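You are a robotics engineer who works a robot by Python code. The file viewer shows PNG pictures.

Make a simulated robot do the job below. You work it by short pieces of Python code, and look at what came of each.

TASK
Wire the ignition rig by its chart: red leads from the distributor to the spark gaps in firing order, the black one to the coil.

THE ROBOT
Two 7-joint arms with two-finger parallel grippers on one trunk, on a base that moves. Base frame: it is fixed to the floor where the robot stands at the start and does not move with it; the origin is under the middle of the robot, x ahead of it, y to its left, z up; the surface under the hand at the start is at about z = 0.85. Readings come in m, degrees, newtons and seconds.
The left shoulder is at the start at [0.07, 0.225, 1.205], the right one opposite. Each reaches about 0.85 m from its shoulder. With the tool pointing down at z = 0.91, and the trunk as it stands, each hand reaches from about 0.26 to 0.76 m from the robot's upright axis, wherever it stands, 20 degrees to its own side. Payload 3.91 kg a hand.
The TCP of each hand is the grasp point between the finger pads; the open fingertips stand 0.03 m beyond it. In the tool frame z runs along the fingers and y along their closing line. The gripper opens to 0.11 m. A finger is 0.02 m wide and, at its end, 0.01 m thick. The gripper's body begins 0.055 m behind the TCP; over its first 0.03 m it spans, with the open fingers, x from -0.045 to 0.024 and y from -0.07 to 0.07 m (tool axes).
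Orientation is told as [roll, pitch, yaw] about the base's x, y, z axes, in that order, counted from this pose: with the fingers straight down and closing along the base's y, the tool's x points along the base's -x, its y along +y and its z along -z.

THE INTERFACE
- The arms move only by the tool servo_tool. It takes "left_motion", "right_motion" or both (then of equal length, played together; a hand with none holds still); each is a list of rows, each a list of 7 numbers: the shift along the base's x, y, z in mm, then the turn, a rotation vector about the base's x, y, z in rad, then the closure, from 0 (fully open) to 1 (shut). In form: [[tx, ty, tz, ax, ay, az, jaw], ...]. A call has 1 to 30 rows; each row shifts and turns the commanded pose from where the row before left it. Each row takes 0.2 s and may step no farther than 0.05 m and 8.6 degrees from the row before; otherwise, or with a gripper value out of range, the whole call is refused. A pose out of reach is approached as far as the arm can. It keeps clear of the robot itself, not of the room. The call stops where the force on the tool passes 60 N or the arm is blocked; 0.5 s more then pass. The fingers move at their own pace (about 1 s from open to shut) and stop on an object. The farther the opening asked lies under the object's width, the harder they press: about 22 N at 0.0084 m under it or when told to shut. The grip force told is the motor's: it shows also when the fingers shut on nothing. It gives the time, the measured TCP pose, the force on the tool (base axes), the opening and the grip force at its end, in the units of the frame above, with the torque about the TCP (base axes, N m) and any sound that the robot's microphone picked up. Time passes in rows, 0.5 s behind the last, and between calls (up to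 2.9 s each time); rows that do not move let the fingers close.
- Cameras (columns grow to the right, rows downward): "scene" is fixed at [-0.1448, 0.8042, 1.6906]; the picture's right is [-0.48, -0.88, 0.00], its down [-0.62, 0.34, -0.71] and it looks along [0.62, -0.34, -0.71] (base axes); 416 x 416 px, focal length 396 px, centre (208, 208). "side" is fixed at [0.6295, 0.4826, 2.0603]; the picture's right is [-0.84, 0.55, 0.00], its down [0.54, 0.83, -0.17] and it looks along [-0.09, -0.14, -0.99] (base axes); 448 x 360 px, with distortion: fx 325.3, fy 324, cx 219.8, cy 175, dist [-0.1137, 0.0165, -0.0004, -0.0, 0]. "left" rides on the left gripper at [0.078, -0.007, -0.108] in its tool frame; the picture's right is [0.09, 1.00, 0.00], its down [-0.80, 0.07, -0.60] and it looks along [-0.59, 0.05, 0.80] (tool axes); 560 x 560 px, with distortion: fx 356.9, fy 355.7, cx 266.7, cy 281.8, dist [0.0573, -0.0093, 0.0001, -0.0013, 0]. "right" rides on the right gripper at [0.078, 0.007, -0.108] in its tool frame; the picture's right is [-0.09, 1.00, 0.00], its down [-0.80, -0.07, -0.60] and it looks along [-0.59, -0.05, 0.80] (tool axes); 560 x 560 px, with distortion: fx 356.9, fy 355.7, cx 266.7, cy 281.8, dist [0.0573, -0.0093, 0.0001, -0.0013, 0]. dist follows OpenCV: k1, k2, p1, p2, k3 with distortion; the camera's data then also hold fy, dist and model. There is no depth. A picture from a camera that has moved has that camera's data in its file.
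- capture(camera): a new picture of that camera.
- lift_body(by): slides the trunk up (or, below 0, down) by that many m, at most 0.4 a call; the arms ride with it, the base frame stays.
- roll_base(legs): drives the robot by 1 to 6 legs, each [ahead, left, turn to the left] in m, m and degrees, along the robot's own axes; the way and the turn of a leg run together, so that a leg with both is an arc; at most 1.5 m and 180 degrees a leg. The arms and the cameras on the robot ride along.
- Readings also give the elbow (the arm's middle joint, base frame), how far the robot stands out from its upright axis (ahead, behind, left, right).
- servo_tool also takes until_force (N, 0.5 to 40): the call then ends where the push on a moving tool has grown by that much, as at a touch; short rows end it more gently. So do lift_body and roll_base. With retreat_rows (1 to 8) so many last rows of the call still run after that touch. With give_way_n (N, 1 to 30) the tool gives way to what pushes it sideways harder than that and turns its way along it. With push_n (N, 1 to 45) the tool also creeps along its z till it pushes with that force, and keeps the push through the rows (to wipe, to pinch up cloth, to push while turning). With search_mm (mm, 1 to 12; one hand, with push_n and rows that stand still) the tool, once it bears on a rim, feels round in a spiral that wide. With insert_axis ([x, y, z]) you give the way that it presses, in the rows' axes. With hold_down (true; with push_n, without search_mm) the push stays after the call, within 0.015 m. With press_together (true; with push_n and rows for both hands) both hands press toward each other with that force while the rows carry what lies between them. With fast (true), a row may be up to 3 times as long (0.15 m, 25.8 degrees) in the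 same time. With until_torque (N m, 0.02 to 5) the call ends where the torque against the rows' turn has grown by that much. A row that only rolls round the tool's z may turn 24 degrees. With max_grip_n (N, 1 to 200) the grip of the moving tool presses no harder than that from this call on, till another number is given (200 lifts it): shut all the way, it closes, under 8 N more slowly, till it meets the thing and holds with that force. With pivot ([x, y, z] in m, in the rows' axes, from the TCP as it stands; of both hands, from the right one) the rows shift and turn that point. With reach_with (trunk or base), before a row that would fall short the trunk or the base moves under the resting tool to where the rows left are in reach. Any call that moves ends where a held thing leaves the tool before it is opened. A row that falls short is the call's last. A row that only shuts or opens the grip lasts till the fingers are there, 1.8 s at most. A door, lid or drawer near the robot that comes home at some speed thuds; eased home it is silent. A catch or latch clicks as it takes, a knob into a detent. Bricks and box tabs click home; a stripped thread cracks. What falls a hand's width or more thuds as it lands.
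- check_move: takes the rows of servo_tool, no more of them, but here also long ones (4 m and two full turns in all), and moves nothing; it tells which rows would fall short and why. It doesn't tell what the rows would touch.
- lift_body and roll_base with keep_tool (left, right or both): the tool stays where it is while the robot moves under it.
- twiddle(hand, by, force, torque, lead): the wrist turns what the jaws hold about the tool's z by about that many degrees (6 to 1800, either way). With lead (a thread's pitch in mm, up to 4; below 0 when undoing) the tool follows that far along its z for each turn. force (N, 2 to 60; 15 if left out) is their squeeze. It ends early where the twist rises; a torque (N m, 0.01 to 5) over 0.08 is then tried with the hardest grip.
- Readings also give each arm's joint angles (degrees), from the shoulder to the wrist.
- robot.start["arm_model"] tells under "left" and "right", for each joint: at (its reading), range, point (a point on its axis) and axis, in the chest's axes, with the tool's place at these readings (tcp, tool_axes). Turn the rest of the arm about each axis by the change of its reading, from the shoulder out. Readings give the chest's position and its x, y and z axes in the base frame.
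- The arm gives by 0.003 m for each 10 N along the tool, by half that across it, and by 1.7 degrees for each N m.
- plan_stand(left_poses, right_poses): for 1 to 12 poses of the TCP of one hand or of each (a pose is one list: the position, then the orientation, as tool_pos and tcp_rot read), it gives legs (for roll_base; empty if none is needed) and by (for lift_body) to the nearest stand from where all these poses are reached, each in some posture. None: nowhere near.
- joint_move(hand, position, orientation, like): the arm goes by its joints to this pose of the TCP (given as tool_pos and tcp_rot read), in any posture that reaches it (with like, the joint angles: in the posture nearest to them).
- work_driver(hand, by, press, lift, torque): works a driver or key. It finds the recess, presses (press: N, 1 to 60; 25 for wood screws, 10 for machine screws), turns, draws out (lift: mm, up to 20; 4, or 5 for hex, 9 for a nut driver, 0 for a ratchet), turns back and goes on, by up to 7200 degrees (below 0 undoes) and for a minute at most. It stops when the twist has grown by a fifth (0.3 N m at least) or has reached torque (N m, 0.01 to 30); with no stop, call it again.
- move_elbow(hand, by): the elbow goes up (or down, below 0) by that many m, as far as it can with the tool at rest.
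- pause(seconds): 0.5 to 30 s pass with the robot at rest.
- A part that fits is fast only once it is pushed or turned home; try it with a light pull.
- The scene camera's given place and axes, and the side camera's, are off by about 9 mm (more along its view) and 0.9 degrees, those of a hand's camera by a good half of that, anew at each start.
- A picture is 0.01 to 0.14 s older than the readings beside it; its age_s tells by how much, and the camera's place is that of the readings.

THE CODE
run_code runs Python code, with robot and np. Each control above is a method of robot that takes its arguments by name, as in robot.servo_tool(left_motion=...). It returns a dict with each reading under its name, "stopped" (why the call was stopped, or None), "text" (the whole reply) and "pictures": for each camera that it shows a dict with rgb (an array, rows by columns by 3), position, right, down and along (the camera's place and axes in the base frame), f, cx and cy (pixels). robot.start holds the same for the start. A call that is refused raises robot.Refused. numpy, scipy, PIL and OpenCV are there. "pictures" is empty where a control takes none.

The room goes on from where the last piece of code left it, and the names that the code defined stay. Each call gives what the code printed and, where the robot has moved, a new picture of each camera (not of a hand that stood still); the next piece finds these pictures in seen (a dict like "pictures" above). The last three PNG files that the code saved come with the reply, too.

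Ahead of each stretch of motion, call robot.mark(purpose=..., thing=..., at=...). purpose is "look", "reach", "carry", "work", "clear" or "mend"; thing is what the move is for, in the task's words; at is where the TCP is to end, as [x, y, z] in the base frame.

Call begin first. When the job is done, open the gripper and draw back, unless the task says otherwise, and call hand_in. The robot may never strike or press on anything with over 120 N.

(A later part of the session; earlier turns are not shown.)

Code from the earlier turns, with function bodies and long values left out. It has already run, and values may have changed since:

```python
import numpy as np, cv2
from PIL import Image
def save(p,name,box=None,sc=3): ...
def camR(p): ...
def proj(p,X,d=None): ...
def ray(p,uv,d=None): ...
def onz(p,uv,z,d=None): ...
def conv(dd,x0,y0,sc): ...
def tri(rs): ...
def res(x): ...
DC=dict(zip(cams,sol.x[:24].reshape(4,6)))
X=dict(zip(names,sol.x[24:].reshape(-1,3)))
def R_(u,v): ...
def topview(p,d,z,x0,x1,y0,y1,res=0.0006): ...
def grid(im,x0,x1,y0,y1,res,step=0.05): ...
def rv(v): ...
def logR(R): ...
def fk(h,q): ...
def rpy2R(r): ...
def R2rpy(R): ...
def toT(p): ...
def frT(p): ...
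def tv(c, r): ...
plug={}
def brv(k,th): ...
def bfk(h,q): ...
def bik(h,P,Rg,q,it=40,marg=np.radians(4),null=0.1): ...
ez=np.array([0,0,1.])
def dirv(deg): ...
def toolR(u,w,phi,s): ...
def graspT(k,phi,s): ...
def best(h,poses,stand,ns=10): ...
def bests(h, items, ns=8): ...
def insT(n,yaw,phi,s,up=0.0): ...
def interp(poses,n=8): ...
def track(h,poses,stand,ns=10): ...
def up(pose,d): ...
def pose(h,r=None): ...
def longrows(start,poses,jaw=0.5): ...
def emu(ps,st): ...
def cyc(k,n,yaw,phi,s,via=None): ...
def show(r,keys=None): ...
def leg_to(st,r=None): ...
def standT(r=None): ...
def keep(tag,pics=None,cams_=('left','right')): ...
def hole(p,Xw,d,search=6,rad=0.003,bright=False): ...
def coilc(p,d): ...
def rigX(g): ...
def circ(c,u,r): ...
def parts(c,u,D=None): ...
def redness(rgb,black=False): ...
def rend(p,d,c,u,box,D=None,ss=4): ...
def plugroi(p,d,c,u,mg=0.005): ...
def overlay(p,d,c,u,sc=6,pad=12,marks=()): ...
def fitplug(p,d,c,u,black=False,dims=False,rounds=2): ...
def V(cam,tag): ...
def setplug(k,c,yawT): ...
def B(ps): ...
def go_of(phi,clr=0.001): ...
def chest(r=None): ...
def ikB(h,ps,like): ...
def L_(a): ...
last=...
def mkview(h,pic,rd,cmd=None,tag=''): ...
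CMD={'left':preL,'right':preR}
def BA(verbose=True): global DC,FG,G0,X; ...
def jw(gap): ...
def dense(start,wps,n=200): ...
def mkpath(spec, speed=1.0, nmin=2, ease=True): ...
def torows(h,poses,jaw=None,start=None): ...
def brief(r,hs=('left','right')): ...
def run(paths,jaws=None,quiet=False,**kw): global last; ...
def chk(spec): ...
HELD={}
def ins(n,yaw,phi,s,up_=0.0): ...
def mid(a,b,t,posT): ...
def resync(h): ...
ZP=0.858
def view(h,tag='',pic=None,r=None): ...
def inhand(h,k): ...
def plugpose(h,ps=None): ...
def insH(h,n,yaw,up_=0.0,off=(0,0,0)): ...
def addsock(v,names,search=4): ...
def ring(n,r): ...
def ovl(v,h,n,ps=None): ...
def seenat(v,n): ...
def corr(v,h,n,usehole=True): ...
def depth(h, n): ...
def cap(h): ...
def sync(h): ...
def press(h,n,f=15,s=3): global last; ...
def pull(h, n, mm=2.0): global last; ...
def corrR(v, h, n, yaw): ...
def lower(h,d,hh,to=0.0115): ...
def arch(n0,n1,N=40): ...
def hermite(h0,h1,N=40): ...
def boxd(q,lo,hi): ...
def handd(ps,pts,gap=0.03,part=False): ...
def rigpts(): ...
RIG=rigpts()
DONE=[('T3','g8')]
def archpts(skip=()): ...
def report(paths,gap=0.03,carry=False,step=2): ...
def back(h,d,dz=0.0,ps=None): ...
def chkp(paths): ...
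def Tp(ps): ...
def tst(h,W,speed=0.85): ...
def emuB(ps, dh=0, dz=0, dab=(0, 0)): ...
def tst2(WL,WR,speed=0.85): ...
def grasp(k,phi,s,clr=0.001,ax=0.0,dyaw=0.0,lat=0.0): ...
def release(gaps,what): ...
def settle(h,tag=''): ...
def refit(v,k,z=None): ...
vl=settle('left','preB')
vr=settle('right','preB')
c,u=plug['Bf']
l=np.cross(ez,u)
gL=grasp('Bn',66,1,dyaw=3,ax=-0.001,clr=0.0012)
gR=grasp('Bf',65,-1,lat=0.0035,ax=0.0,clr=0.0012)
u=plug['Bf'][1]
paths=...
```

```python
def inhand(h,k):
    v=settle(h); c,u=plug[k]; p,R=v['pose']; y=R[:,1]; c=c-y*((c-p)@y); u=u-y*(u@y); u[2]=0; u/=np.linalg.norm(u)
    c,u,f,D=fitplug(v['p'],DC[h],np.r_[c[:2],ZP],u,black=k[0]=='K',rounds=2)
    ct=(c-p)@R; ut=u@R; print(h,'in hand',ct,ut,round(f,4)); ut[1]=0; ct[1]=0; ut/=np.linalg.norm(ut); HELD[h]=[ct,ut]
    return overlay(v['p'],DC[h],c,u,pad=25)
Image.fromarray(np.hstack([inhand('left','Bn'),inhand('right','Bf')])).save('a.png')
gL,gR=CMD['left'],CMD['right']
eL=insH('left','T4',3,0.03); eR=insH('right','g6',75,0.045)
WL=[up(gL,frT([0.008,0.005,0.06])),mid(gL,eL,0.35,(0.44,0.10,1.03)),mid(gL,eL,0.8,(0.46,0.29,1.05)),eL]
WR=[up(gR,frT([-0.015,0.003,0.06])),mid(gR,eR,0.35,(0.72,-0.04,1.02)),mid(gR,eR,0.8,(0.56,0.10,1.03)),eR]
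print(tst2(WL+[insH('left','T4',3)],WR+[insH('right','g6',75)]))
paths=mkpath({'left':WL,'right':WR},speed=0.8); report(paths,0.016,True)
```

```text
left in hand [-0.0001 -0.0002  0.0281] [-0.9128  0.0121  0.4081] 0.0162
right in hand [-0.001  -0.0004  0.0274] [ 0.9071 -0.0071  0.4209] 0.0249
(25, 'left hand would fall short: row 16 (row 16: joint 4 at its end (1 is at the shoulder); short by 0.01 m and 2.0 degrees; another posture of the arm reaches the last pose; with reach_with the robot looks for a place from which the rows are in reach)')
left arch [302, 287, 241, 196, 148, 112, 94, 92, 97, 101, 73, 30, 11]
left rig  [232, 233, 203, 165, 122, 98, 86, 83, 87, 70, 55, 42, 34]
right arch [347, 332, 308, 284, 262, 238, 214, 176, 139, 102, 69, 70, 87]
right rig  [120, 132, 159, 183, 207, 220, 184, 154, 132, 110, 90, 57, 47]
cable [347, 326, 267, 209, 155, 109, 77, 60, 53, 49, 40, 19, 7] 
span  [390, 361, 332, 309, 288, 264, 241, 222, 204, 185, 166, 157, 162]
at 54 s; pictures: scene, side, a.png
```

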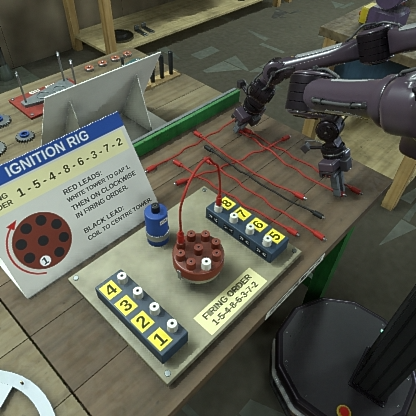

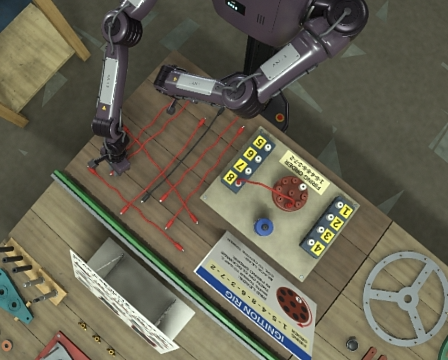

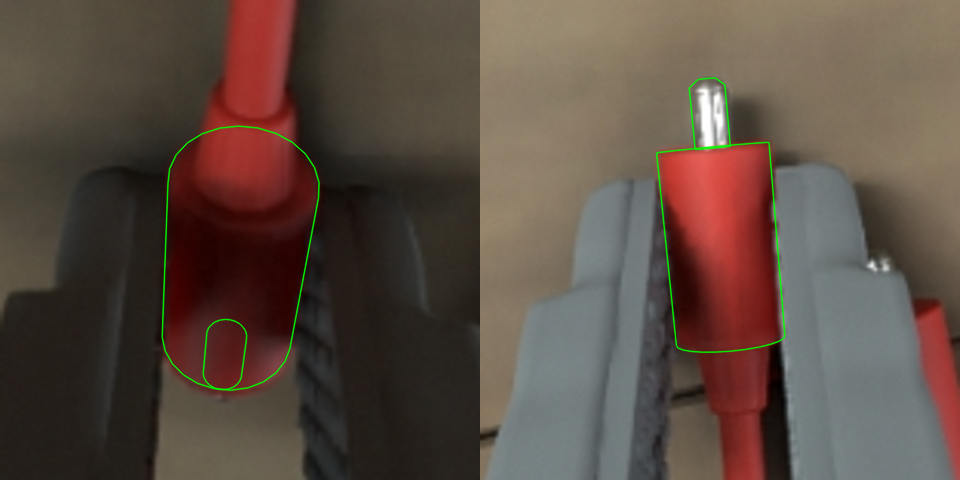

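```python
WL=[up(gL,frT([0.008,0.005,0.06])),mid(gL,eL,0.35,(0.455,0.10,1.02)),mid(gL,eL,0.8,(0.485,0.29,1.04)),eL]
t=tst2(WL+[insH('left','T4',3)],WR+[insH('right','g6',75)]); print(t)
paths=mkpath({'left':WL,'right':WR},speed=0.8); report(paths,0.016,True)
if 'every row' in t[1]:
    robot.mark(purpose='carry',thing='second red lead',at=L_(eL[0])); run(paths)
```

```text
(25, 'every row is in reach')
left arch [302, 287, 238, 189, 142, 101, 78, 70, 71, 76, 63, 28, 11]
left rig  [232, 232, 199, 161, 115, 88, 74, 72, 77, 61, 46, 39, 34]
right arch [347, 332, 307, 284, 261, 238, 214, 175, 138, 102, 69, 70, 87]
right rig  [120, 132, 160, 184, 208, 219, 184, 153, 131, 110, 90, 57, 47]
cable [347, 326, 266, 208, 152, 103, 67, 43, 31, 26, 20, 12, 7] 
span  [390, 361, 327, 300, 276, 250, 226, 206, 190, 175, 162, 158, 162]
t 60.2 stopped: None {"left joints allow a turn about the tool's z of": [60.0, -280.0], "right joints allow a turn about the tool's z of": [90.0, -260.0]}
  left [0.3823 0.5065 1.0198] off cmd mm [-0.2  1.8 -0.6] deg [-0.1  0.1  0.1] F [-1.0, 0.2, 0.0] gap 0.0145 21.9 q [  62.   87. -132.  117.   49.  -20. -112.]
  right [0.3856 0.3285 0.9988] off cmd mm [ 0.9  0.  -1.3] deg [-0.2  0.  -0.3] F [0.1, 0.3, -0.3] gap 0.015 21.5 q [  6.  12. -57.  98. -17. -24.  13.]
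at 60 s; pictures: scene, right, left, side
```

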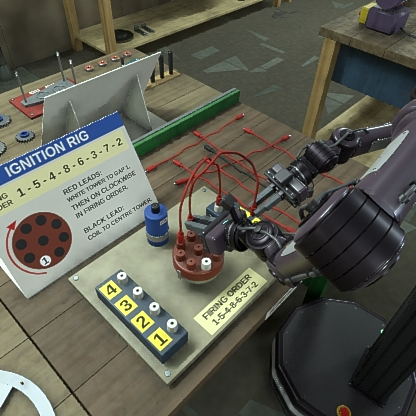

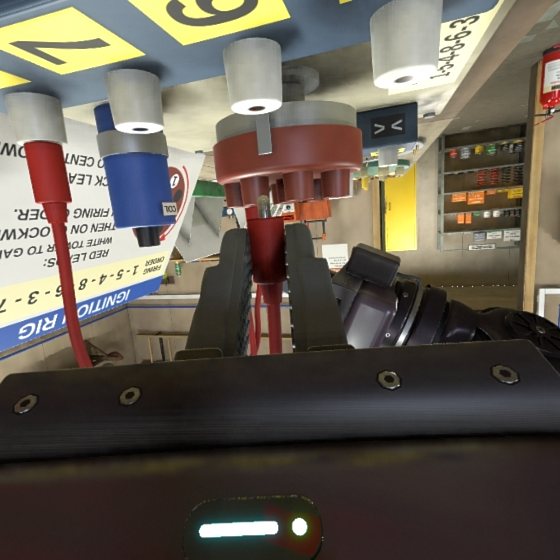

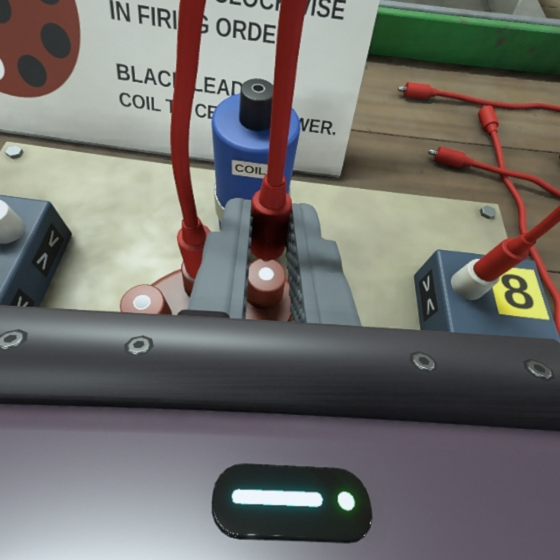

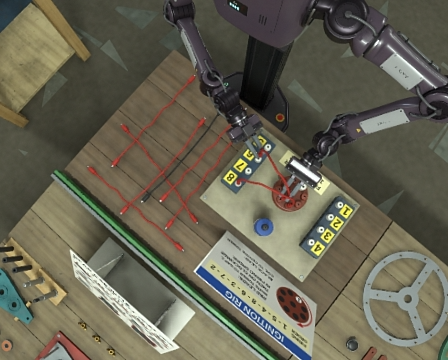

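```python
def hole2(v,n,search=4):
    p=v['p']; d=DC[v['cam']]; Xw=X[n]
    N=int((search*0.001+0.009)/0.0002); g=np.arange(-N,N+1)*0.0002
    G=np.stack(np.meshgrid(g,g,indexing='ij'),-1).reshape(-1,2)
    m=proj(p,Xw+np.c_[G,np.zeros(len(G))],d).reshape(2*N+1,2*N+1,2).astype(np.float32)-0.5
    im=cv2.remap(p['rgb'],m[...,0],m[...,1],cv2.INTER_CUBIC,borderMode=cv2.BORDER_REPLICATE); f=im.astype(np.float32)
    if n[0]=='g' or n=='T0': gr=f.mean(2); rad=0.0032
    elif n=='coil': gr=-f.mean(2); rad=0.0043
    else: gr=400*(f[...,0]-f[...,1])/(f[...,0]+f[...,1]+20); rad=0.0043
    k=np.arange(-35,36)*0.0002; rr=np.hypot(*np.meshgrid(k,k)); a=((rr<rad)&(rr>rad*0.7)).astype(np.float32); b=((rr>rad)&(rr<rad*1.35)).astype(np.float32)
    sc=cv2.GaussianBlur(cv2.filter2D(gr,-1,b/b.sum()-a/a.sum()),(0,0),1.5); sc[np.hypot(*np.meshgrid(g,g))>search*0.001]=-1e3
    i,j=np.unravel_index(sc.argmax(),sc.shape); Xn=Xw+np.array([g[i],g[j],0])
    im=im.copy(); cv2.circle(im,(int(j),int(i)),int(rad/0.0002),(0,255,0),1)
    print(v['cam'],n,'score',round(float(sc.max())),'shift',np.round(toT(Xn-Xw)*1000,1)); return Xn,cv2.resize(im,(240,240)),proj(p,Xn,d)[0]
def aim(v,h,n,yaw,side):
    Xn,im,uv=hole2(v,n); c,u=plugpose(h,v['pose']); tip=c+u*0.022; d=Xn-tip
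    if side:
        w=frT(dirv(yaw)); l=np.cross(ez,w); d=l*(d@l)+w*((X[n]-tip)@w)
    d[2]=0; hh=c[2]-0.014-X[n][2]; print(h,'correct',np.round(toT(d)*1000,1),'height',round(hh*1000,1),'tilt',np.round(np.degrees(toT(u)[:2]),1)); return d,hh,im
vl=settle('left','hov2'); vr=settle('right','hov2')
dL,hL,i1=aim(vl,'left','T4',3,False); dR,hR,i2=aim(vr,'right','g6',75,True)
i3=hole2(vl,'T2')[1]; i4=hole2(vr,'g5')[1]
Image.fromarray(np.hstack([np.vstack([i1,i2]),np.vstack([i3,i4]),ovl(vl,'left','T4',vl['pose']),ovl(vr,'right','g6',vr['pose'])])).save('b.png')
```

```text
left T4 score 23 shift [ 0.6 -0.6  0. ]
left correct [ 1.2 -1.6  0. ] height 29.0 tilt [-0.1 -0.1]
right g6 score 104 shift [0.6 0.6 0. ]
right correct [-0.1 -0.1  0. ] height 44.1 tilt [-0.1 -0.2]
left T2 score 23 shift [ 0.5 -0.4  0. ]
right g5 score 62 shift [0.6 0.  0. ]
at 60 s; pictures: b.png
```

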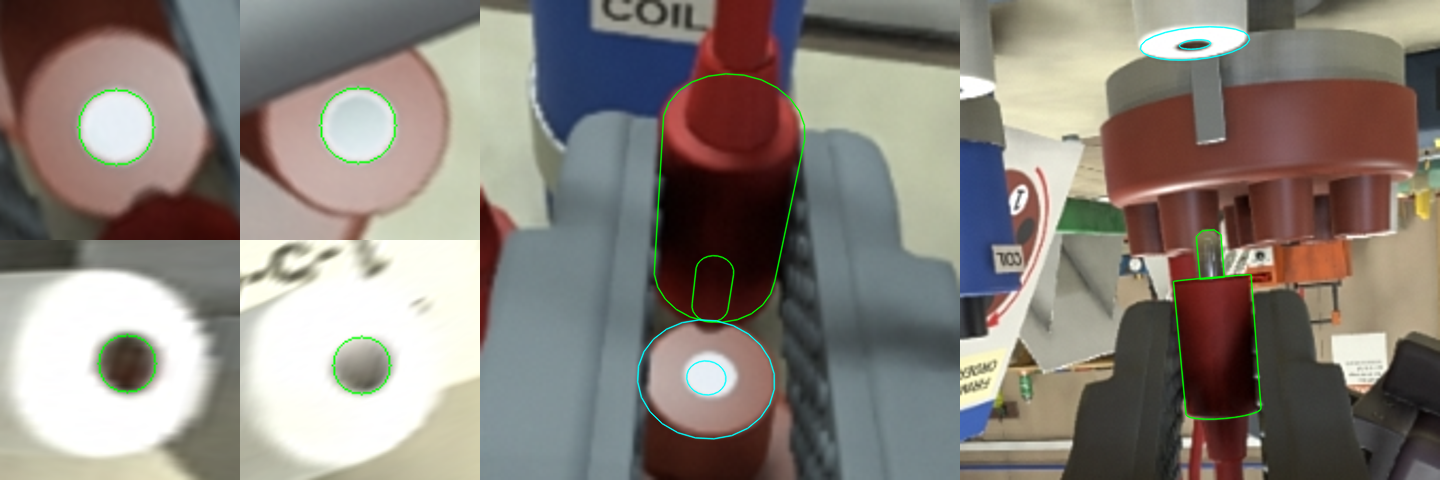

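```python
def lower2(spec,to=0.0105):
    n=max(3,int(np.ceil(max(hh-to for d,hh in spec.values())/0.010))); T=np.arange(1,n+1)/n
    run({h:[up(CMD[h],d*min(1,t*1.6)+ez*(to-hh)*(1-(1-t)**1.6)) for t in T] for h,(d,hh) in spec.items()},quiet=True)
    print('lowered',last['stopped'],[last[h+'_wrist_force'] for h in spec])
def pull2(spec,mm=1.8):
    z0={h:pose(h)[0][2] for h in spec}
    run({h:[up(CMD[h],mm/1000)]*4 for h in spec},quiet=True)
    for h,n in spec.items(): print(h,'pull: rose mm',round((pose(h)[0][2]-z0[h])*1000,1),'F',last[h+'_wrist_force'],last.get(h+'_mean force'),'heard',last.get('heard'),last['stopped'],'depth',depth(h,n))
def plugin(spec,what):
    # spec: hand -> (socket, correction, height)
    h0=list(spec)[0]
    robot.mark(purpose='carry',thing=what,at=L_(CMD[h0][0]+spec[h0][1]-ez*(spec[h0][2]-0.0105)))
    lower2({h:v[1:] for h,v in spec.items()}); ok=True
    for h,(n,d,hh) in spec.items():
        robot.mark(purpose='work',thing='press the plug home in '+('spark gap '+n[1] if n[0]=='g' else 'the coil' if n=='coil' else 'distributor tower '+n),at=L_(CMD[h][0]-ez*0.0105))
        press(h,n)
        if 'snap' not in str(last.get('heard')): ok=False; break
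    if ok:
        robot.mark(purpose='work',thing='light pull on both plugs',at=L_(CMD[h0][0]+ez*0.002)); pull2({h:v[0] for h,v in spec.items()})
    return ok
print(plugin({'left':('T4',dL,hL),'right':('g6',dR,hR)},'second red lead into tower T4 and spark gap 6'))
```

```text
lowered None [[0.5, -0.4, -0.3], [0.2, -0.2, 0.4]]
t 65.7 stopped: stopped in row 3 (left hand): it sank and bears again, or is held from two sides; the commanded pose is now the measured one {'left_mean force': [-0.52, 0.25, 8.17], 'right_mean force': [0.03, -0.19, -0.3], "left joints allow a turn about the tool's z of": [60.0, -280.0], 'the left tool went since the first touch': [-0.0029, -0.001, -0.009], 'heard': 'snap', 'stopped in row 3 (left hand)': 'it sank and bears again, or is held from two sides; the commanded pose is now the measured one'}
  left [0.3813 0.5049 0.9874] off cmd mm [ -2.    0.6 -13.6] deg [ 1.8 -5.6  0.2] F [-1.0, -1.7, 3.5] gap 0.0145 22.6 q [  48.   76. -126.  107.   64.  -18. -112.]
depth -0.4
t 68.8 stopped: stopped in row 3 (right hand): it sank and bears again, or is held from two sides; the commanded pose is now the measured one {'left_mean force': [-1.22, -1.68, 3.09], 'right_mean force': [-0.2, 0.09, 6.92], "right joints allow a turn about the tool's z of": [90.0, -250.0], 'the right tool went since the first touch': [0.0003, -0.001, -0.0074], 'heard': 'snap', 'stopped in row 3 (right hand)': 'it sank and bears again, or is held from two sides; the commanded pose is now the measured one'}
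  right [0.384  0.328  0.9543] off cmd mm [ -1.1  -0.6 -11.4] deg [2.9 0.3 0.4] F [-0.2, -0.6, 1.9] gap 0.0145 22.1 q [  5.  11. -58.  89. -15. -13.   9.]
depth 0.4
left pull: rose mm 0.1 F [0.6, -1.7, -3.7] [0.0, -1.12, -2.25] heard None None depth -0.4
right pull: rose mm 0.1 F [-0.3, -0.8, -3.0] [-0.23, -0.81, -2.11] heard None None depth 0.4
True
at 70 s; pictures: scene, right, left, side
```

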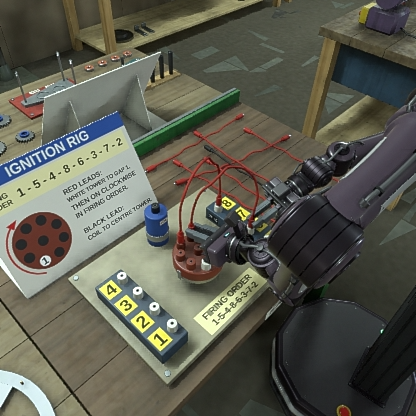

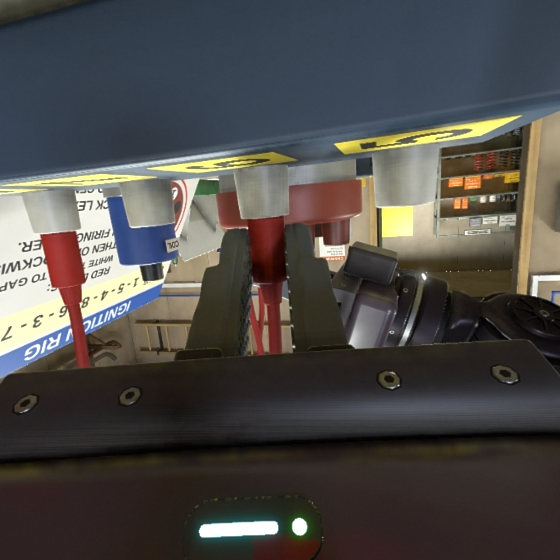

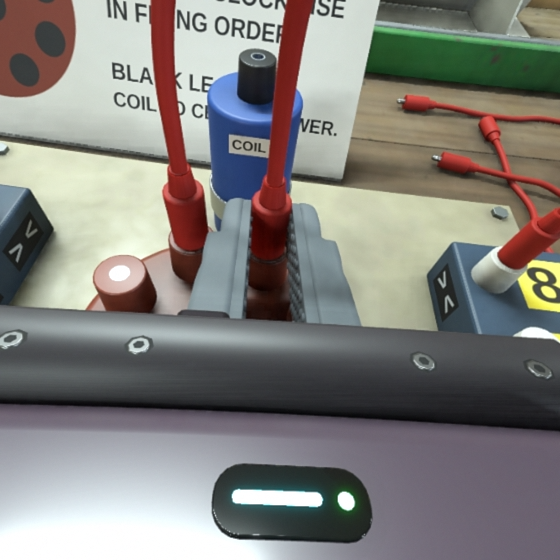

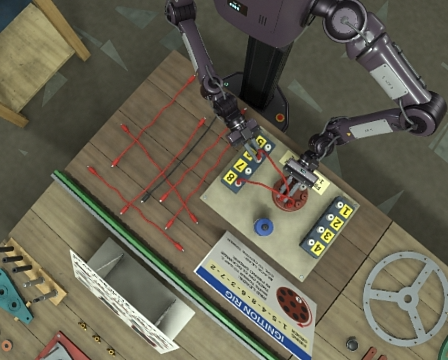

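```python
DONE.append(('T4','g6'))
def trackB(h,poses,q=None,ch=None):
    o,Rc=ch or chest(); q=np.radians([last[h+'_joint angles'] if q is None else q]); Q=[];PT=[];E=[]
    for p,R in poses:
        q,err,pts=bik(h,((p-o)@Rc)[None],(Rc.T@R)[None],q,it=11,null=0.08,marg=np.radians(2)); Q.append(np.degrees(q[0])); PT.append(pts[0]@Rc.T+o); E.append(err[0])
    return np.array(Q),np.array(PT),np.array(E)
def segd(a,b,P):
    t=np.clip((P-a)@(b-a)/((b-a)@(b-a)),0,1); return np.linalg.norm(P-a-t[:,None]*(b-a),axis=1).min()
def armd(pt,P): return min(segd(pt[3],pt[4],P)-0.05,segd(pt[4],pt[5],P)-0.055,segd(pt[3],pt[3]+1e-4,P)-0.075,segd(pt[1],pt[3],P)-0.055)
def report(paths,gap=0.03,carry=False,step=2,q0=None,ch=None):
    A=archpts(); n=len(next(iter(paths.values()))); I=list(range(n))[::-1][::step][::-1]; out={}
    for h,pp in paths.items():
        Q,PT,E=trackB(h,pp,(q0 or {}).get(h),ch); out[h]=Q[-1]
        print(h,'arch',[int(handd(pp[i],A,gap)*1000-4) for i in I],'rig min',min(int(handd(p,RIG,gap)*1000) for p in pp[1:]))
        print(h,'arm ',[int(armd(PT[i],np.r_[A,RIG])*1000) for i in I],'ikerr',round(E.max()*1000),'q4max',round(Q[:,3].max()),'end',np.round(Q[-1]))
    if carry:
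        o=[];sp=[]
        for i in I:
            c,s=hermite(plugpose('left',paths['left'][i]),plugpose('right',paths['right'][i])); o.append(int(np.linalg.norm(c[:,None]-A[None],axis=2).min()*1000-7)); sp.append(int(s*1000))
        print('cable',o,'\nspan ',sp)
    return out
DZ=0.11
gL=grasp('Dn',62,1); gR=grasp('Df',58,-1); pL=up(gL,0.05+DZ); pR=up(gR,0.05+DZ)
cL=CMD['left']
WR=[back('right',0.05,0.005),mid(pR,CMD['right'],0.7,(0.56,0.02,1.02)),mid(pR,CMD['right'],0.3,(0.74,-0.06,1.04)),pR]
for WL in ([back('left',0.06,0.005),mid(pL,cL,0.85,(0.41,0.27,1.02)),mid(pL,cL,0.45,(0.40,0.10,1.03)),pL],
           [back('left',0.07,0.02),mid(pL,cL,0.85,(0.47,0.31,1.20)),mid(pL,cL,0.45,(0.50,0.13,1.20)),pL],
           [back('left',0.06,0.0),mid(pL,cL,0.95,(0.42,0.25,1.0)),mid(pL,cL,0.7,(0.43,0.10,1.0)),pL]):
    print(tst2(WL+[up(gL,DZ)],WR+[up(gR,DZ)])); report(mkpath({'left':WL,'right':WR},speed=0.85),0.026)
```

```text
(26, 'left hand would fall short: row 14, 15, 17, 18, 19, 20, 21, 22, 23, 24, 25 (row 14: joint 3, 4 at its end (1 is at the shoulder); short by 0.02 m and 5.0 degrees; another posture of the arm reaches the last pose; with reach_with the robot looks for a place from which the rows are in reach)')
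left arch [12, 58, 73, 56, 37, 37, 46, 70, 85, 100, 128, 168, 191] rig min 26
left arm  [103, 157, 179, 177, 174, 169, 166, 155, 162, 151, 154, 158, 163] ikerr 134 q4max 142 end [  -2.  -10.  -34.  101.   13. -113. -156.]
right arch [9, 57, 102, 143, 165, 191, 221, 242, 260, 277, 290, 299, 305] rig min 36
right arm  [140, 200, 249, 275, 298, 309, 316, 323, 330, 320, 298, 275, 263] ikerr 0 q4max 112 end [ 78. -10. -84.   7. -47. -20. -75.]
(28, 'left hand would fall short: row 7, 8, 9, 10, 11, 12, 13, 14, 15, 16, 17, 18, 19, 20, 21, 22, 26, 27, 28 (row 7: joint 4 at its end (1 is at the shoulder); short by 0.025 m and 2.0 degrees; another posture of the arm reaches the last pose; with reach_with the robot looks for a place from which the rows are in reach)')
left arch [39, 55, 25, 24, 30, 26, 31, 61, 101, 137, 153, 174, 191] rig min 27
left arm  [137, 179, 177, 174, 163, 153, 175, 204, 230, 240, 237, 225, 205] ikerr 98 q4max 142 end [  97.   -1. -118.   84.  -66.   37.   -8.]
right arch [20, 63, 104, 146, 168, 194, 224, 244, 262, 279, 291, 299, 305] rig min 29
right arm  [157, 209, 250, 277, 300, 310, 317, 324, 330, 318, 295, 274, 263] ikerr 0 q4max 111 end [ 78. -10. -84.   7. -47. -20. -76.]
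(30, 'left hand would fall short: row 16, 17, 18, 19, 20, 22, 23, 24, 25, 26, 27, 28 (row 16: joint 5, 7 at its end (1 is at the shoulder); short by 0.017 m and 4.0 degrees; another posture of the arm reaches the last pose; with reach_with the robot looks for a place from which the rows are in reach)')
left arch [11, 54, 60, 36, 17, 25, 29, 54, 78, 94, 116, 138, 160, 180, 191] rig min 21
left arm  [102, 150, 155, 155, 162, 170, 172, 169, 161, 107, 125, 128, 154, 160, 165] ikerr 132 q4max 133 end [  -2.  -12.  -33.  101.   10. -113. -154.]
right arch [9, 57, 102, 143, 165, 190, 220, 242, 259, 278, 291, 297, 301, 304, 305] rig min 36
right arm  [140, 201, 249, 275, 297, 309, 316, 323, 329, 322, 305, 291, 279, 268, 263] ikerr 0 q4max 112 end [ 77.  -9. -82.   8. -47. -21. -76.]
at 70 s; pictures: scene, side
```

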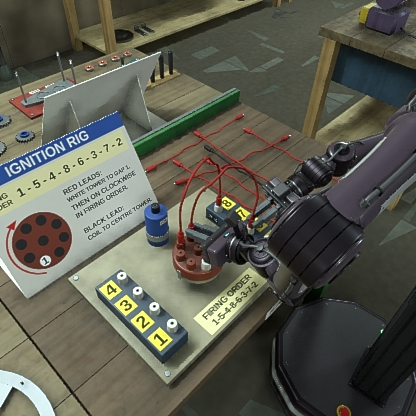

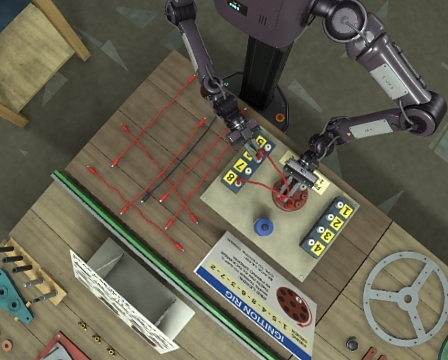

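```python
PD=(0.17,-0.02,11); DZ=0.06
def emuS(ps,st,dz=0.0,cur=None):
    # pose to take now so that, after driving to stand st and lifting the trunk by dz, the tool is at ps
    c=cur or standT(); Rz=rv(ez*np.radians(c[2]-st[2])); return (frT([c[0],c[1],0])+Rz@(ps[0]-frT([st[0],st[1],0]))-ez*dz,Rz@ps[1])
def oriT(h,yaw,phi,s): return toolR(-ez,frT(dirv(yaw)),phi,s)
gL=emuS(grasp('Dn',62,1),PD,-DZ); gR=emuS(grasp('Df',58,-1),PD,-DZ); pL=up(gL,0.06); pR=up(gR,0.06)
print(toT(pL[0]),toT(pR[0]))
WR=[back('right',0.05,0.005),mid(pR,CMD['right'],0.85,(0.50,0.05,1.0)),mid(pR,CMD['right'],0.6,(0.62,-0.04,1.03)),mid(pR,CMD['right'],0.25,(0.78,-0.09,1.03)),pR]
for v1,v2,v3 in [(((0.48,0.39,1.18),-35,55),((0.58,0.27,1.23),-35,25),((0.55,0.08,1.16),-15,-5)),
                 (((0.48,0.39,1.18),-35,60),((0.60,0.27,1.22),-45,45),((0.58,0.06,1.15),-30,15)),
                 (((0.48,0.40,1.17),-45,65),((0.60,0.30,1.21),-60,60),((0.58,0.06,1.17),-50,35))]:
    WL=[back('left',0.045,0.01)]+[(frT(v[0]),oriT('left',v[1],v[2],1)) for v in (v1,v2,v3)]+[pL]
    print(tst2(WL+[gL],WR+[gR])); report(mkpath({'left':WL,'right':WR},speed=0.85),0.026)
```

```text
[ 0.4548 -0.0883  1.0023] [ 0.8644 -0.1315  1.0018]
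(31, 'every row is in reach')
left arch [13, 33, 28, 32, 55, 42, 57, 66, 73, 96, 132, 156, 183, 215, 235] rig min 30
left arm  [103, 157, 182, 199, 224, 204, 199, 209, 214, 222, 211, 190, 168, 147, 139] ikerr 276 q4max 129 end [-64. 145.  50. 129. -37.  20.   0.]
right arch [11, 62, 85, 104, 141, 182, 215, 244, 270, 283, 298, 313, 322, 331, 335] rig min 46
right arm  [144, 203, 229, 250, 279, 314, 339, 344, 346, 331, 313, 296, 278, 261, 252] ikerr 0 q4max 112 end [ 73.  18. -90.  50. -49. -29. -56.]
(32, 'every row is in reach')
left arch [35, 30, 27, 46, 40, 45, 68, 83, 89, 107, 143, 171, 196, 222, 235] rig min 29
left arm  [134, 177, 192, 216, 207, 177, 167, 165, 171, 195, 196, 196, 191, 177, 168] ikerr 0 q4max 127 end [  86.   -9. -113.   77.  -72.   28.  -11.]
right arch [38, 76, 97, 122, 170, 199, 230, 259, 275, 289, 304, 317, 325, 332, 335] rig min 45
right arm  [177, 219, 242, 266, 301, 330, 343, 345, 341, 323, 307, 290, 273, 259, 252] ikerr 0 q4max 112 end [ 73.  18. -90.  50. -49. -29. -56.]
(38, 'every row is in reach')
left arch [13, 34, 31, 35, 51, 43, 39, 56, 58, 73, 98, 136, 173, 195, 210, 224, 233, 235] rig min 30
left arm  [103, 158, 187, 203, 221, 210, 173, 148, 130, 125, 147, 134, 138, 155, 170, 175, 168, 164] ikerr 0 q4max 124 end [  85.   -9. -112.   77.  -73.   27.  -12.]
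right arch [12, 63, 84, 100, 122, 169, 201, 233, 263, 277, 290, 304, 315, 322, 328, 332, 335, 335] rig min 46
right arm  [144, 204, 228, 246, 265, 300, 332, 343, 345, 339, 322, 307, 293, 280, 270, 261, 255, 252] ikerr 0 q4max 112 end [ 73.  19. -88.  50. -49. -30. -57.]
at 70 s; pictures: scene, side
```

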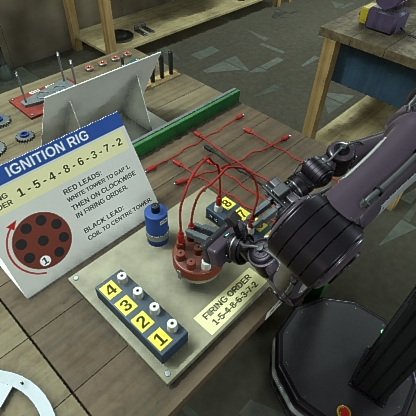

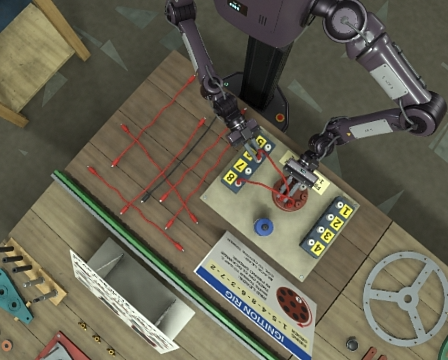

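```python
WL=[back('left',0.045,0.01)]+[(frT(v[0]),oriT('left',v[1],v[2],1)) for v in (((0.48,0.39,1.18),-35,60),((0.60,0.27,1.22),-45,45),((0.58,0.06,1.15),-30,15))]+[pL]
paths=mkpath({'left':WL,'right':WR},speed=0.92); n=len(paths['left']); print(n); t=chkp(paths); print(t)
if 'every row' in t:
    release({'left':0.026,'right':0.026},'second red lead')
    robot.mark(purpose='reach',thing='both plugs of the third red lead',at=L_(pL[0]))
    run(paths,{h:np.where(np.arange(n)<n//2,jw(0.026),jw(0.030)) for h in paths})
```

```text
28
every row is in reach
released [0.0256, 0.0258] None
t 77.6 stopped: None {"left joints allow a turn about the tool's z of": [160.0, -190.0], "right joints allow a turn about the tool's z of": [250.0, -160.0]}
  left [0.4616 0.0554 1.0035] off cmd mm [1.4 1.8 1.2] deg [ 0.2 -0.1 -0.2] F [0.1, 0.0, -0.1] gap 0.0298 0.0 q [  87.   -8. -114.   79.  -71.   28.  -11.]
  right [0.865  0.1371 1.0013] off cmd mm [ 1.3  0.7 -0.5] deg [ 0.   0.2 -0.2] F [-0.7, 0.4, -0.2] gap 0.0297 0.1 q [ 71.  18. -85.  50. -50. -33. -59.]
at 78 s; pictures: scene, right, left, side
```

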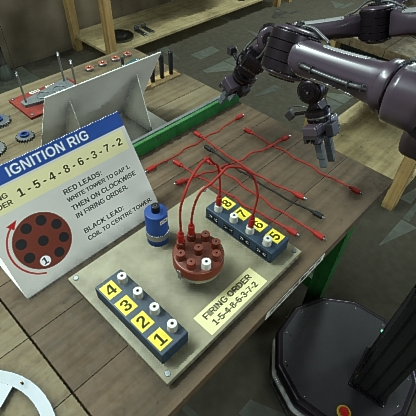

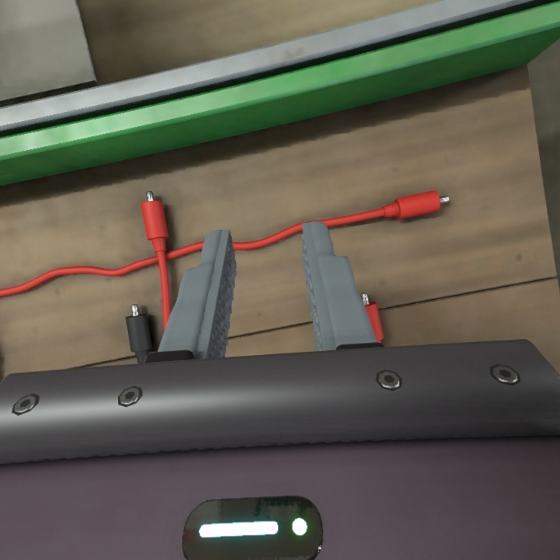

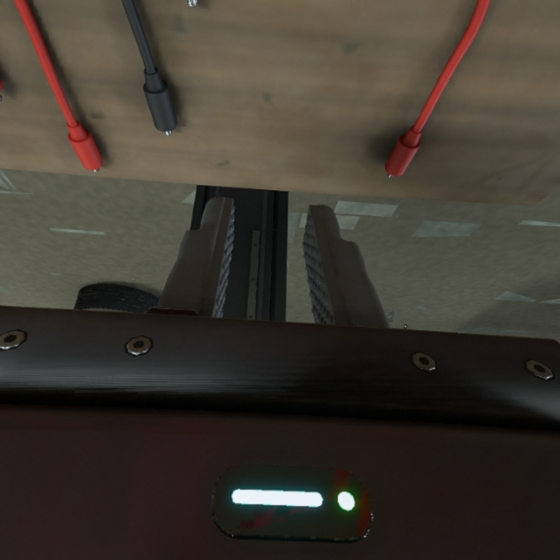

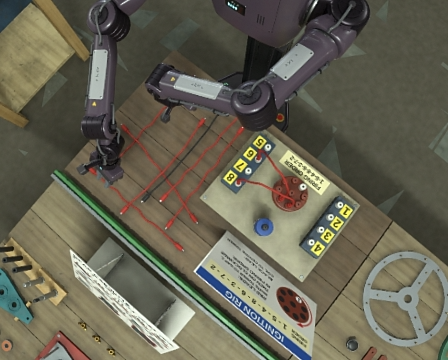

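```python
def drive(st,what,purpose='reach',via=None):
    global last
    c=standT(); tgt=emuS(CMD['left'],c,0,cur=st)
    robot.mark(purpose=purpose,thing=what,at=L_(tgt[0]))
    lg=leg_to(st); before=last; last=robot.roll_base(legs=[lg])
    (x0,y0,h0),(x1,y1,h1)=before['robot x, y, heading'],last['robot x, y, heading']; Rz=rv(ez*np.radians(h1-h0))
    for h in CMD: CMD[h]=(np.array([x1,y1,0])+Rz@(CMD[h][0]-[x0,y0,0]),Rz@CMD[h][1])
    print('stand',np.round(standT(),4)); brief(last)
def trunk(dz,what,purpose='reach'):
    global last
    robot.mark(purpose=purpose,thing=what,at=L_(CMD['left'][0]+ez*dz)); last=robot.lift_body(by=dz)
    for h in CMD: CMD[h]=up(CMD[h],dz)
    brief(last)
vl=settle('left'); vr=settle('right')
o=[refit(vl,'An'),refit(vl,'En'),refit(vr,'Df')]
drive(PD,'both plugs of the third red lead')
if last['stopped'] is None: trunk(-DZ,'both plugs of the third red lead')
```

```text
An [ 0.3692 -0.1861  0.858 ] shift [-0.5  0.3  0.2] yaw 178.1 was 179.0 0.0177
En [0.3519 0.0541 0.858 ] shift [-0.1 -2.8  0.5] yaw 178.4 was 177.4 0.0049
Df [ 0.921  -0.0454  0.858 ] shift [ 0.1 -0.8  0.2] yaw -2.1 was -1.6 0.0078
stand [ 0.1714 -0.0216 11.078   1.3894]
t 79.2 stopped: None {}
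  left [0.4845 0.1176 1.0027] off cmd mm [-0.5  4.6 -0.6] deg [-0.1  0.3  0. ] F [0.7, -0.6, -0.5] gap 0.0298 0.1 q [  87.   -8. -114.   78.  -71.   29.  -11.]
  right [0.8783 0.2349 1.0005] off cmd mm [-0.3  2.1 -1.3] deg [-0.2  0.1 -0.1] F [-0.1, -0.4, -0.5] gap 0.0297 0.1 q [ 71.  18. -85.  50. -50. -33. -59.]
t 80.5 stopped: None {}
  left [0.4836 0.1151 0.9437] off cmd mm [-1.4  2.1  0.4] deg [ 0.2  0.2 -0.1] F [-0.6, 0.1, 0.0] gap 0.0298 0.1 q [  86.   -8. -114.   78.  -71.   28.  -11.]
  right [0.8782 0.2331 0.9435] off cmd mm [-0.4  0.3  1.7] deg [-0.1 -0.  -0.1] F [0.4, -0.5, 0.2] gap 0.0297 0.1 q [ 71.  18. -84.  49. -49. -33. -60.]
at 80 s; pictures: scene, right, left, side
```

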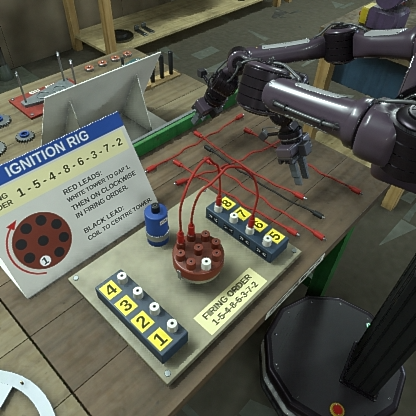

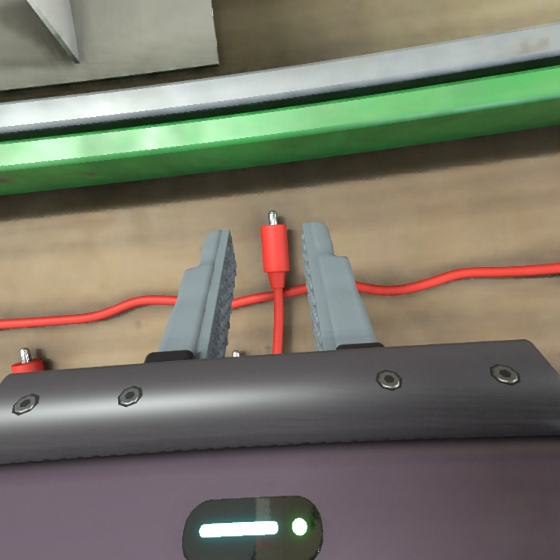

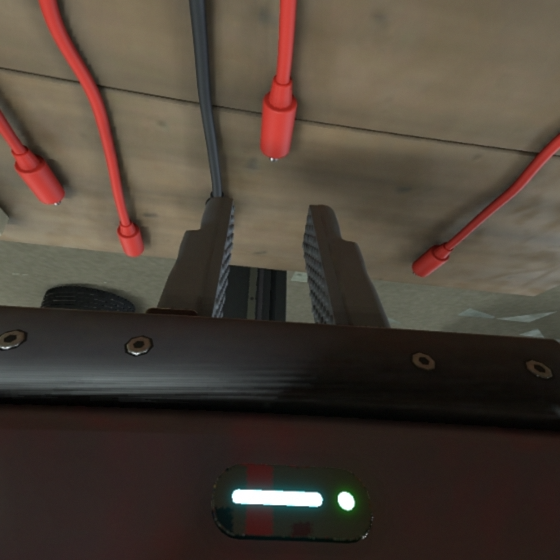

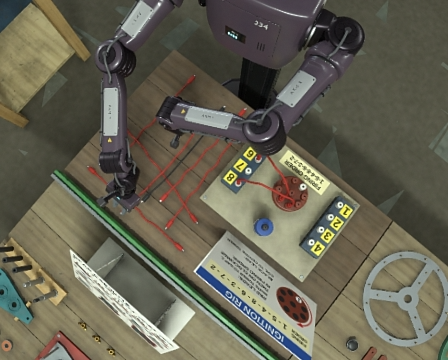

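```python
def pick(kL,kR,specL,specR,what,guard=None,extra_=()):
    global gL,gR
    vl=settle('left'); vr=settle('right')
    o=[refit(vl,kL),refit(vr,kR)]
    for h,k in extra_: o.append(refit(vl if h=='left' else vr,k))
    Image.fromarray(np.hstack(o)).save('a.png')
    gL=grasp(kL,clr=0.0012,**specL); gR=grasp(kR,clr=0.0016,**specR)
    paths=mkpath({'left':[up(gL,0.02),gL],'right':[up(gR,0.02),gR]},speed=0.3); t=chkp(paths); print(t); report(paths,0.03,step=3)
    if 'every row' not in t: return False
    robot.mark(purpose='reach',thing=what,at=L_(gL[0]))
    run(paths)
    if last['stopped'] or max(np.abs(last[h+'_wrist_force']).max() for h in CMD)>4: return False
    run({h:[CMD[h]] for h in CMD},{'left':1.0,'right':1.0}); return True
print(pick('Dn','Df',dict(phi=62,s=1,ax=-0.001),dict(phi=58,s=-1,ax=-0.0005),'both plugs of the third red lead',extra_=[('left','Fn')]))
```

```text
Dn [ 0.4803 -0.0402  0.858 ] shift [-0.7 -0.1  0.2] yaw -175.8 was -175.8 0.0065
Df [ 0.9216 -0.0456  0.858 ] shift [ 0.7 -0.2  0. ] yaw -2.1 was -2.1 0.0078
Fn [0.4117 0.0961 0.858 ] shift [-2.4 -1.1  0.5] yaw -176.8 was -174.4 0.0061
every row is in reach
left arch [182, 183, 182] rig min 131
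left arm  [97, 84, 73] ikerr 0 q4max 78 end [  79.  -12. -120.   70.  -67.   27.  -14.]
right arch [294, 289, 286] rig min 33
right arm  [176, 154, 140] ikerr 0 q4max 50 end [ 65.  15. -85.  41. -40. -31. -66.]
t 82.3 stopped: None {"left joints allow a turn about the tool's z of": [120.0, -190.0], "right joints allow a turn about the tool's z of": [220.0, -150.0]}
  left [0.4833 0.1137 0.8826] off cmd mm [ 0.3  1.3 -0.1] deg [ 0.2 -0.1 -0.3] F [0.6, 0.4, 0.6] gap 0.0298 0.2 q [  80.  -12. -120.   69.  -67.   27.  -15.]
  right [0.875  0.2324 0.8808] off cmd mm [-1.9  1.1 -1.8] deg [-0.1  0.2  0.2] F [-0.1, -0.5, -0.5] gap 0.0297 0.1 q [ 66.  14. -87.  40. -40. -29. -64.]
t 83.2 stopped: None {'left_mean force': [-0.58, -0.04, 1.16], 'right_mean force': [-0.19, -0.04, 0.27], "left joints allow a turn about the tool's z of": [120.0, -190.0], "right joints allow a turn about the tool's z of": [220.0, -150.0]}
  left [0.483  0.1135 0.8828] off cmd mm [-0.   1.1  0.1] deg [ 0.1  0.2 -0.4] F [-1.6, -0.5, 2.5] gap 0.0148 21.9 q [  80.  -12. -120.   69.  -67.   27.  -15.]
  right [0.8748 0.2325 0.8813] off cmd mm [-2.1  1.2 -1.3] deg [-0.2 -0.2  0.2] F [-0.4, -1.2, 0.0] gap 0.0146 22.2 q [ 66.  14. -88.  40. -40. -30. -64.]
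True
at 83 s; pictures: scene, right, left, side, a.png
```

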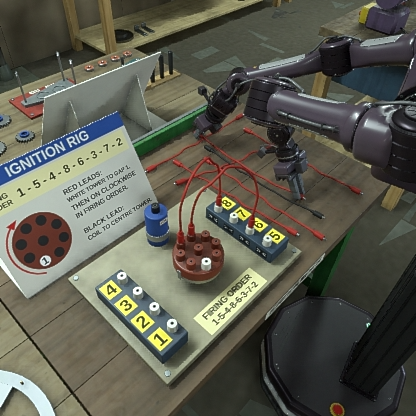

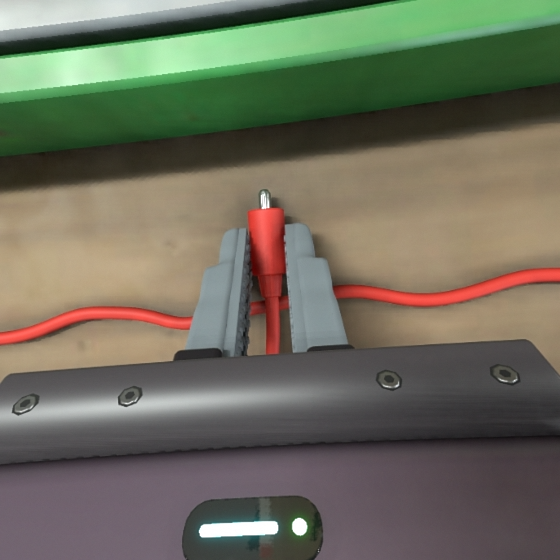

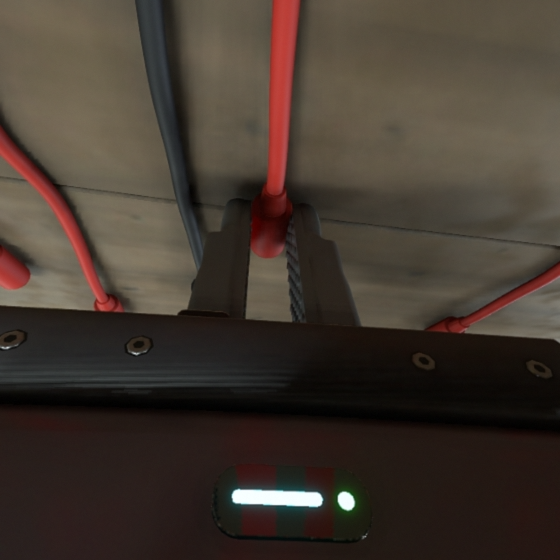

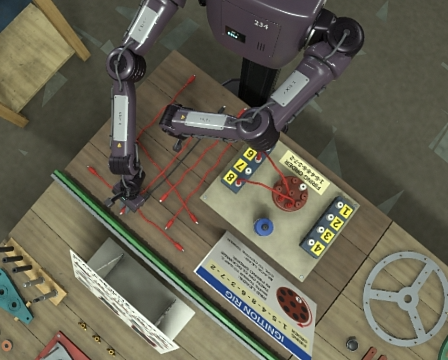

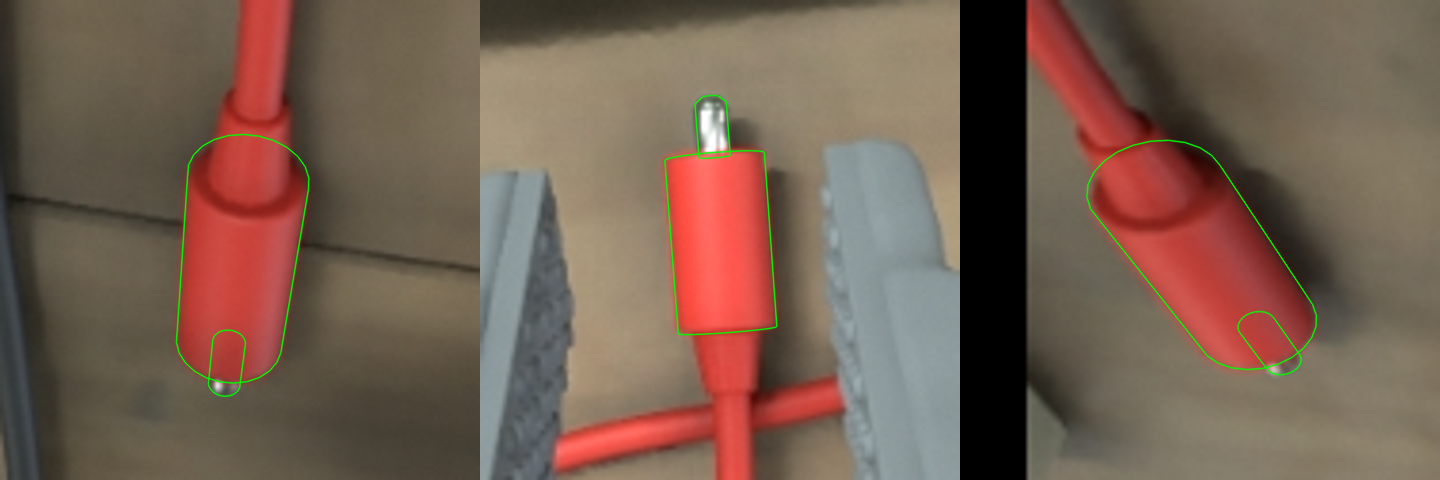

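```python
Image.fromarray(np.hstack([inhand('left','Dn'),inhand('right','Df')])).save('a.png')
for y in (15,25,35,45): print(y,np.round(handd(insH('right','T2',y),RIG,0.015,True)*1000),np.round(handd(insH('right','T2',y),archpts(),0.026,True)*1000-4))
for st in [(0.13,0.10,8,1.39),(0.13,0.13,8,1.39),(0.13,0.15,3,1.39),(0.15,0.15,0,1.36),(0.13,0.18,0,1.36),(0.13,0.12,14,1.39),(0.10,0.12,10,1.34)]:
    print(st,'R',np.round(bests('right',[(Tp(p),st) for p in (insH('right','T2',35),insH('right','T2',45),insH('right','T2',35,0.22),ins('T5',20,62,-1),ins('T5',20,62,-1,0.22),grasp('Ef',62,-1))],16)[0]),
     'L',np.round(bests('left',[(Tp(p),st) for p in (insH('left','g4',-25),insH('left','g4',-25,0.25),ins('g3',-25,65,1),grasp('En',65,1))],16)[0]))
```

```text
left in hand [-0.     -0.0003  0.0278] [-0.8829 -0.0022  0.4695] 0.0109
right in hand [ 0.0015 -0.0003  0.0291] [0.8479 0.0222 0.5298] 0.0171
15 [ 6. 15. 39. 52. 60.] [  9.  21.  46. 117.  95.]
25 [ 6. 15. 40. 46. 57.] [  7.  16.  35. 107.  84.]
35 [ 7. 15. 39. 44. 53.] [ 7. 11. 23. 96. 72.]
45 [ 7. 16. 39. 43. 52.] [ 7.  6. 13. 78. 57.]
(0.13, 0.1, 8, 1.39) R [14. 19. 14. 14. 14. 43.] L [60. 32. 56. 13.]
(0.13, 0.13, 8, 1.39) R [19. 26. 19. 16. 13. 48.] L [56. 29. 52.  9.]
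(0.13, 0.15, 3, 1.39) R [19. 25. 18. 19. 16. 42.] L [52. 24. 48. 11.]
(0.15, 0.15, 0, 1.36) R [17. 23. 13. 16. 12. 43.] L [43. 19. 38. 15.]
(0.13, 0.18, 0, 1.36) R [23. 29. 18. 20. 15. 44.] L [41. 16. 39.  9.]
(0.13, 0.12, 14, 1.39) R [22. 29. 23. 22. 10. 51.] L [57. 32. 55.  4.]
(0.1, 0.12, 10, 1.34) R [22. 28. 16. 24. 13. 44.] L [53. 33. 48.  7.]
at 83 s; pictures: a.png
```

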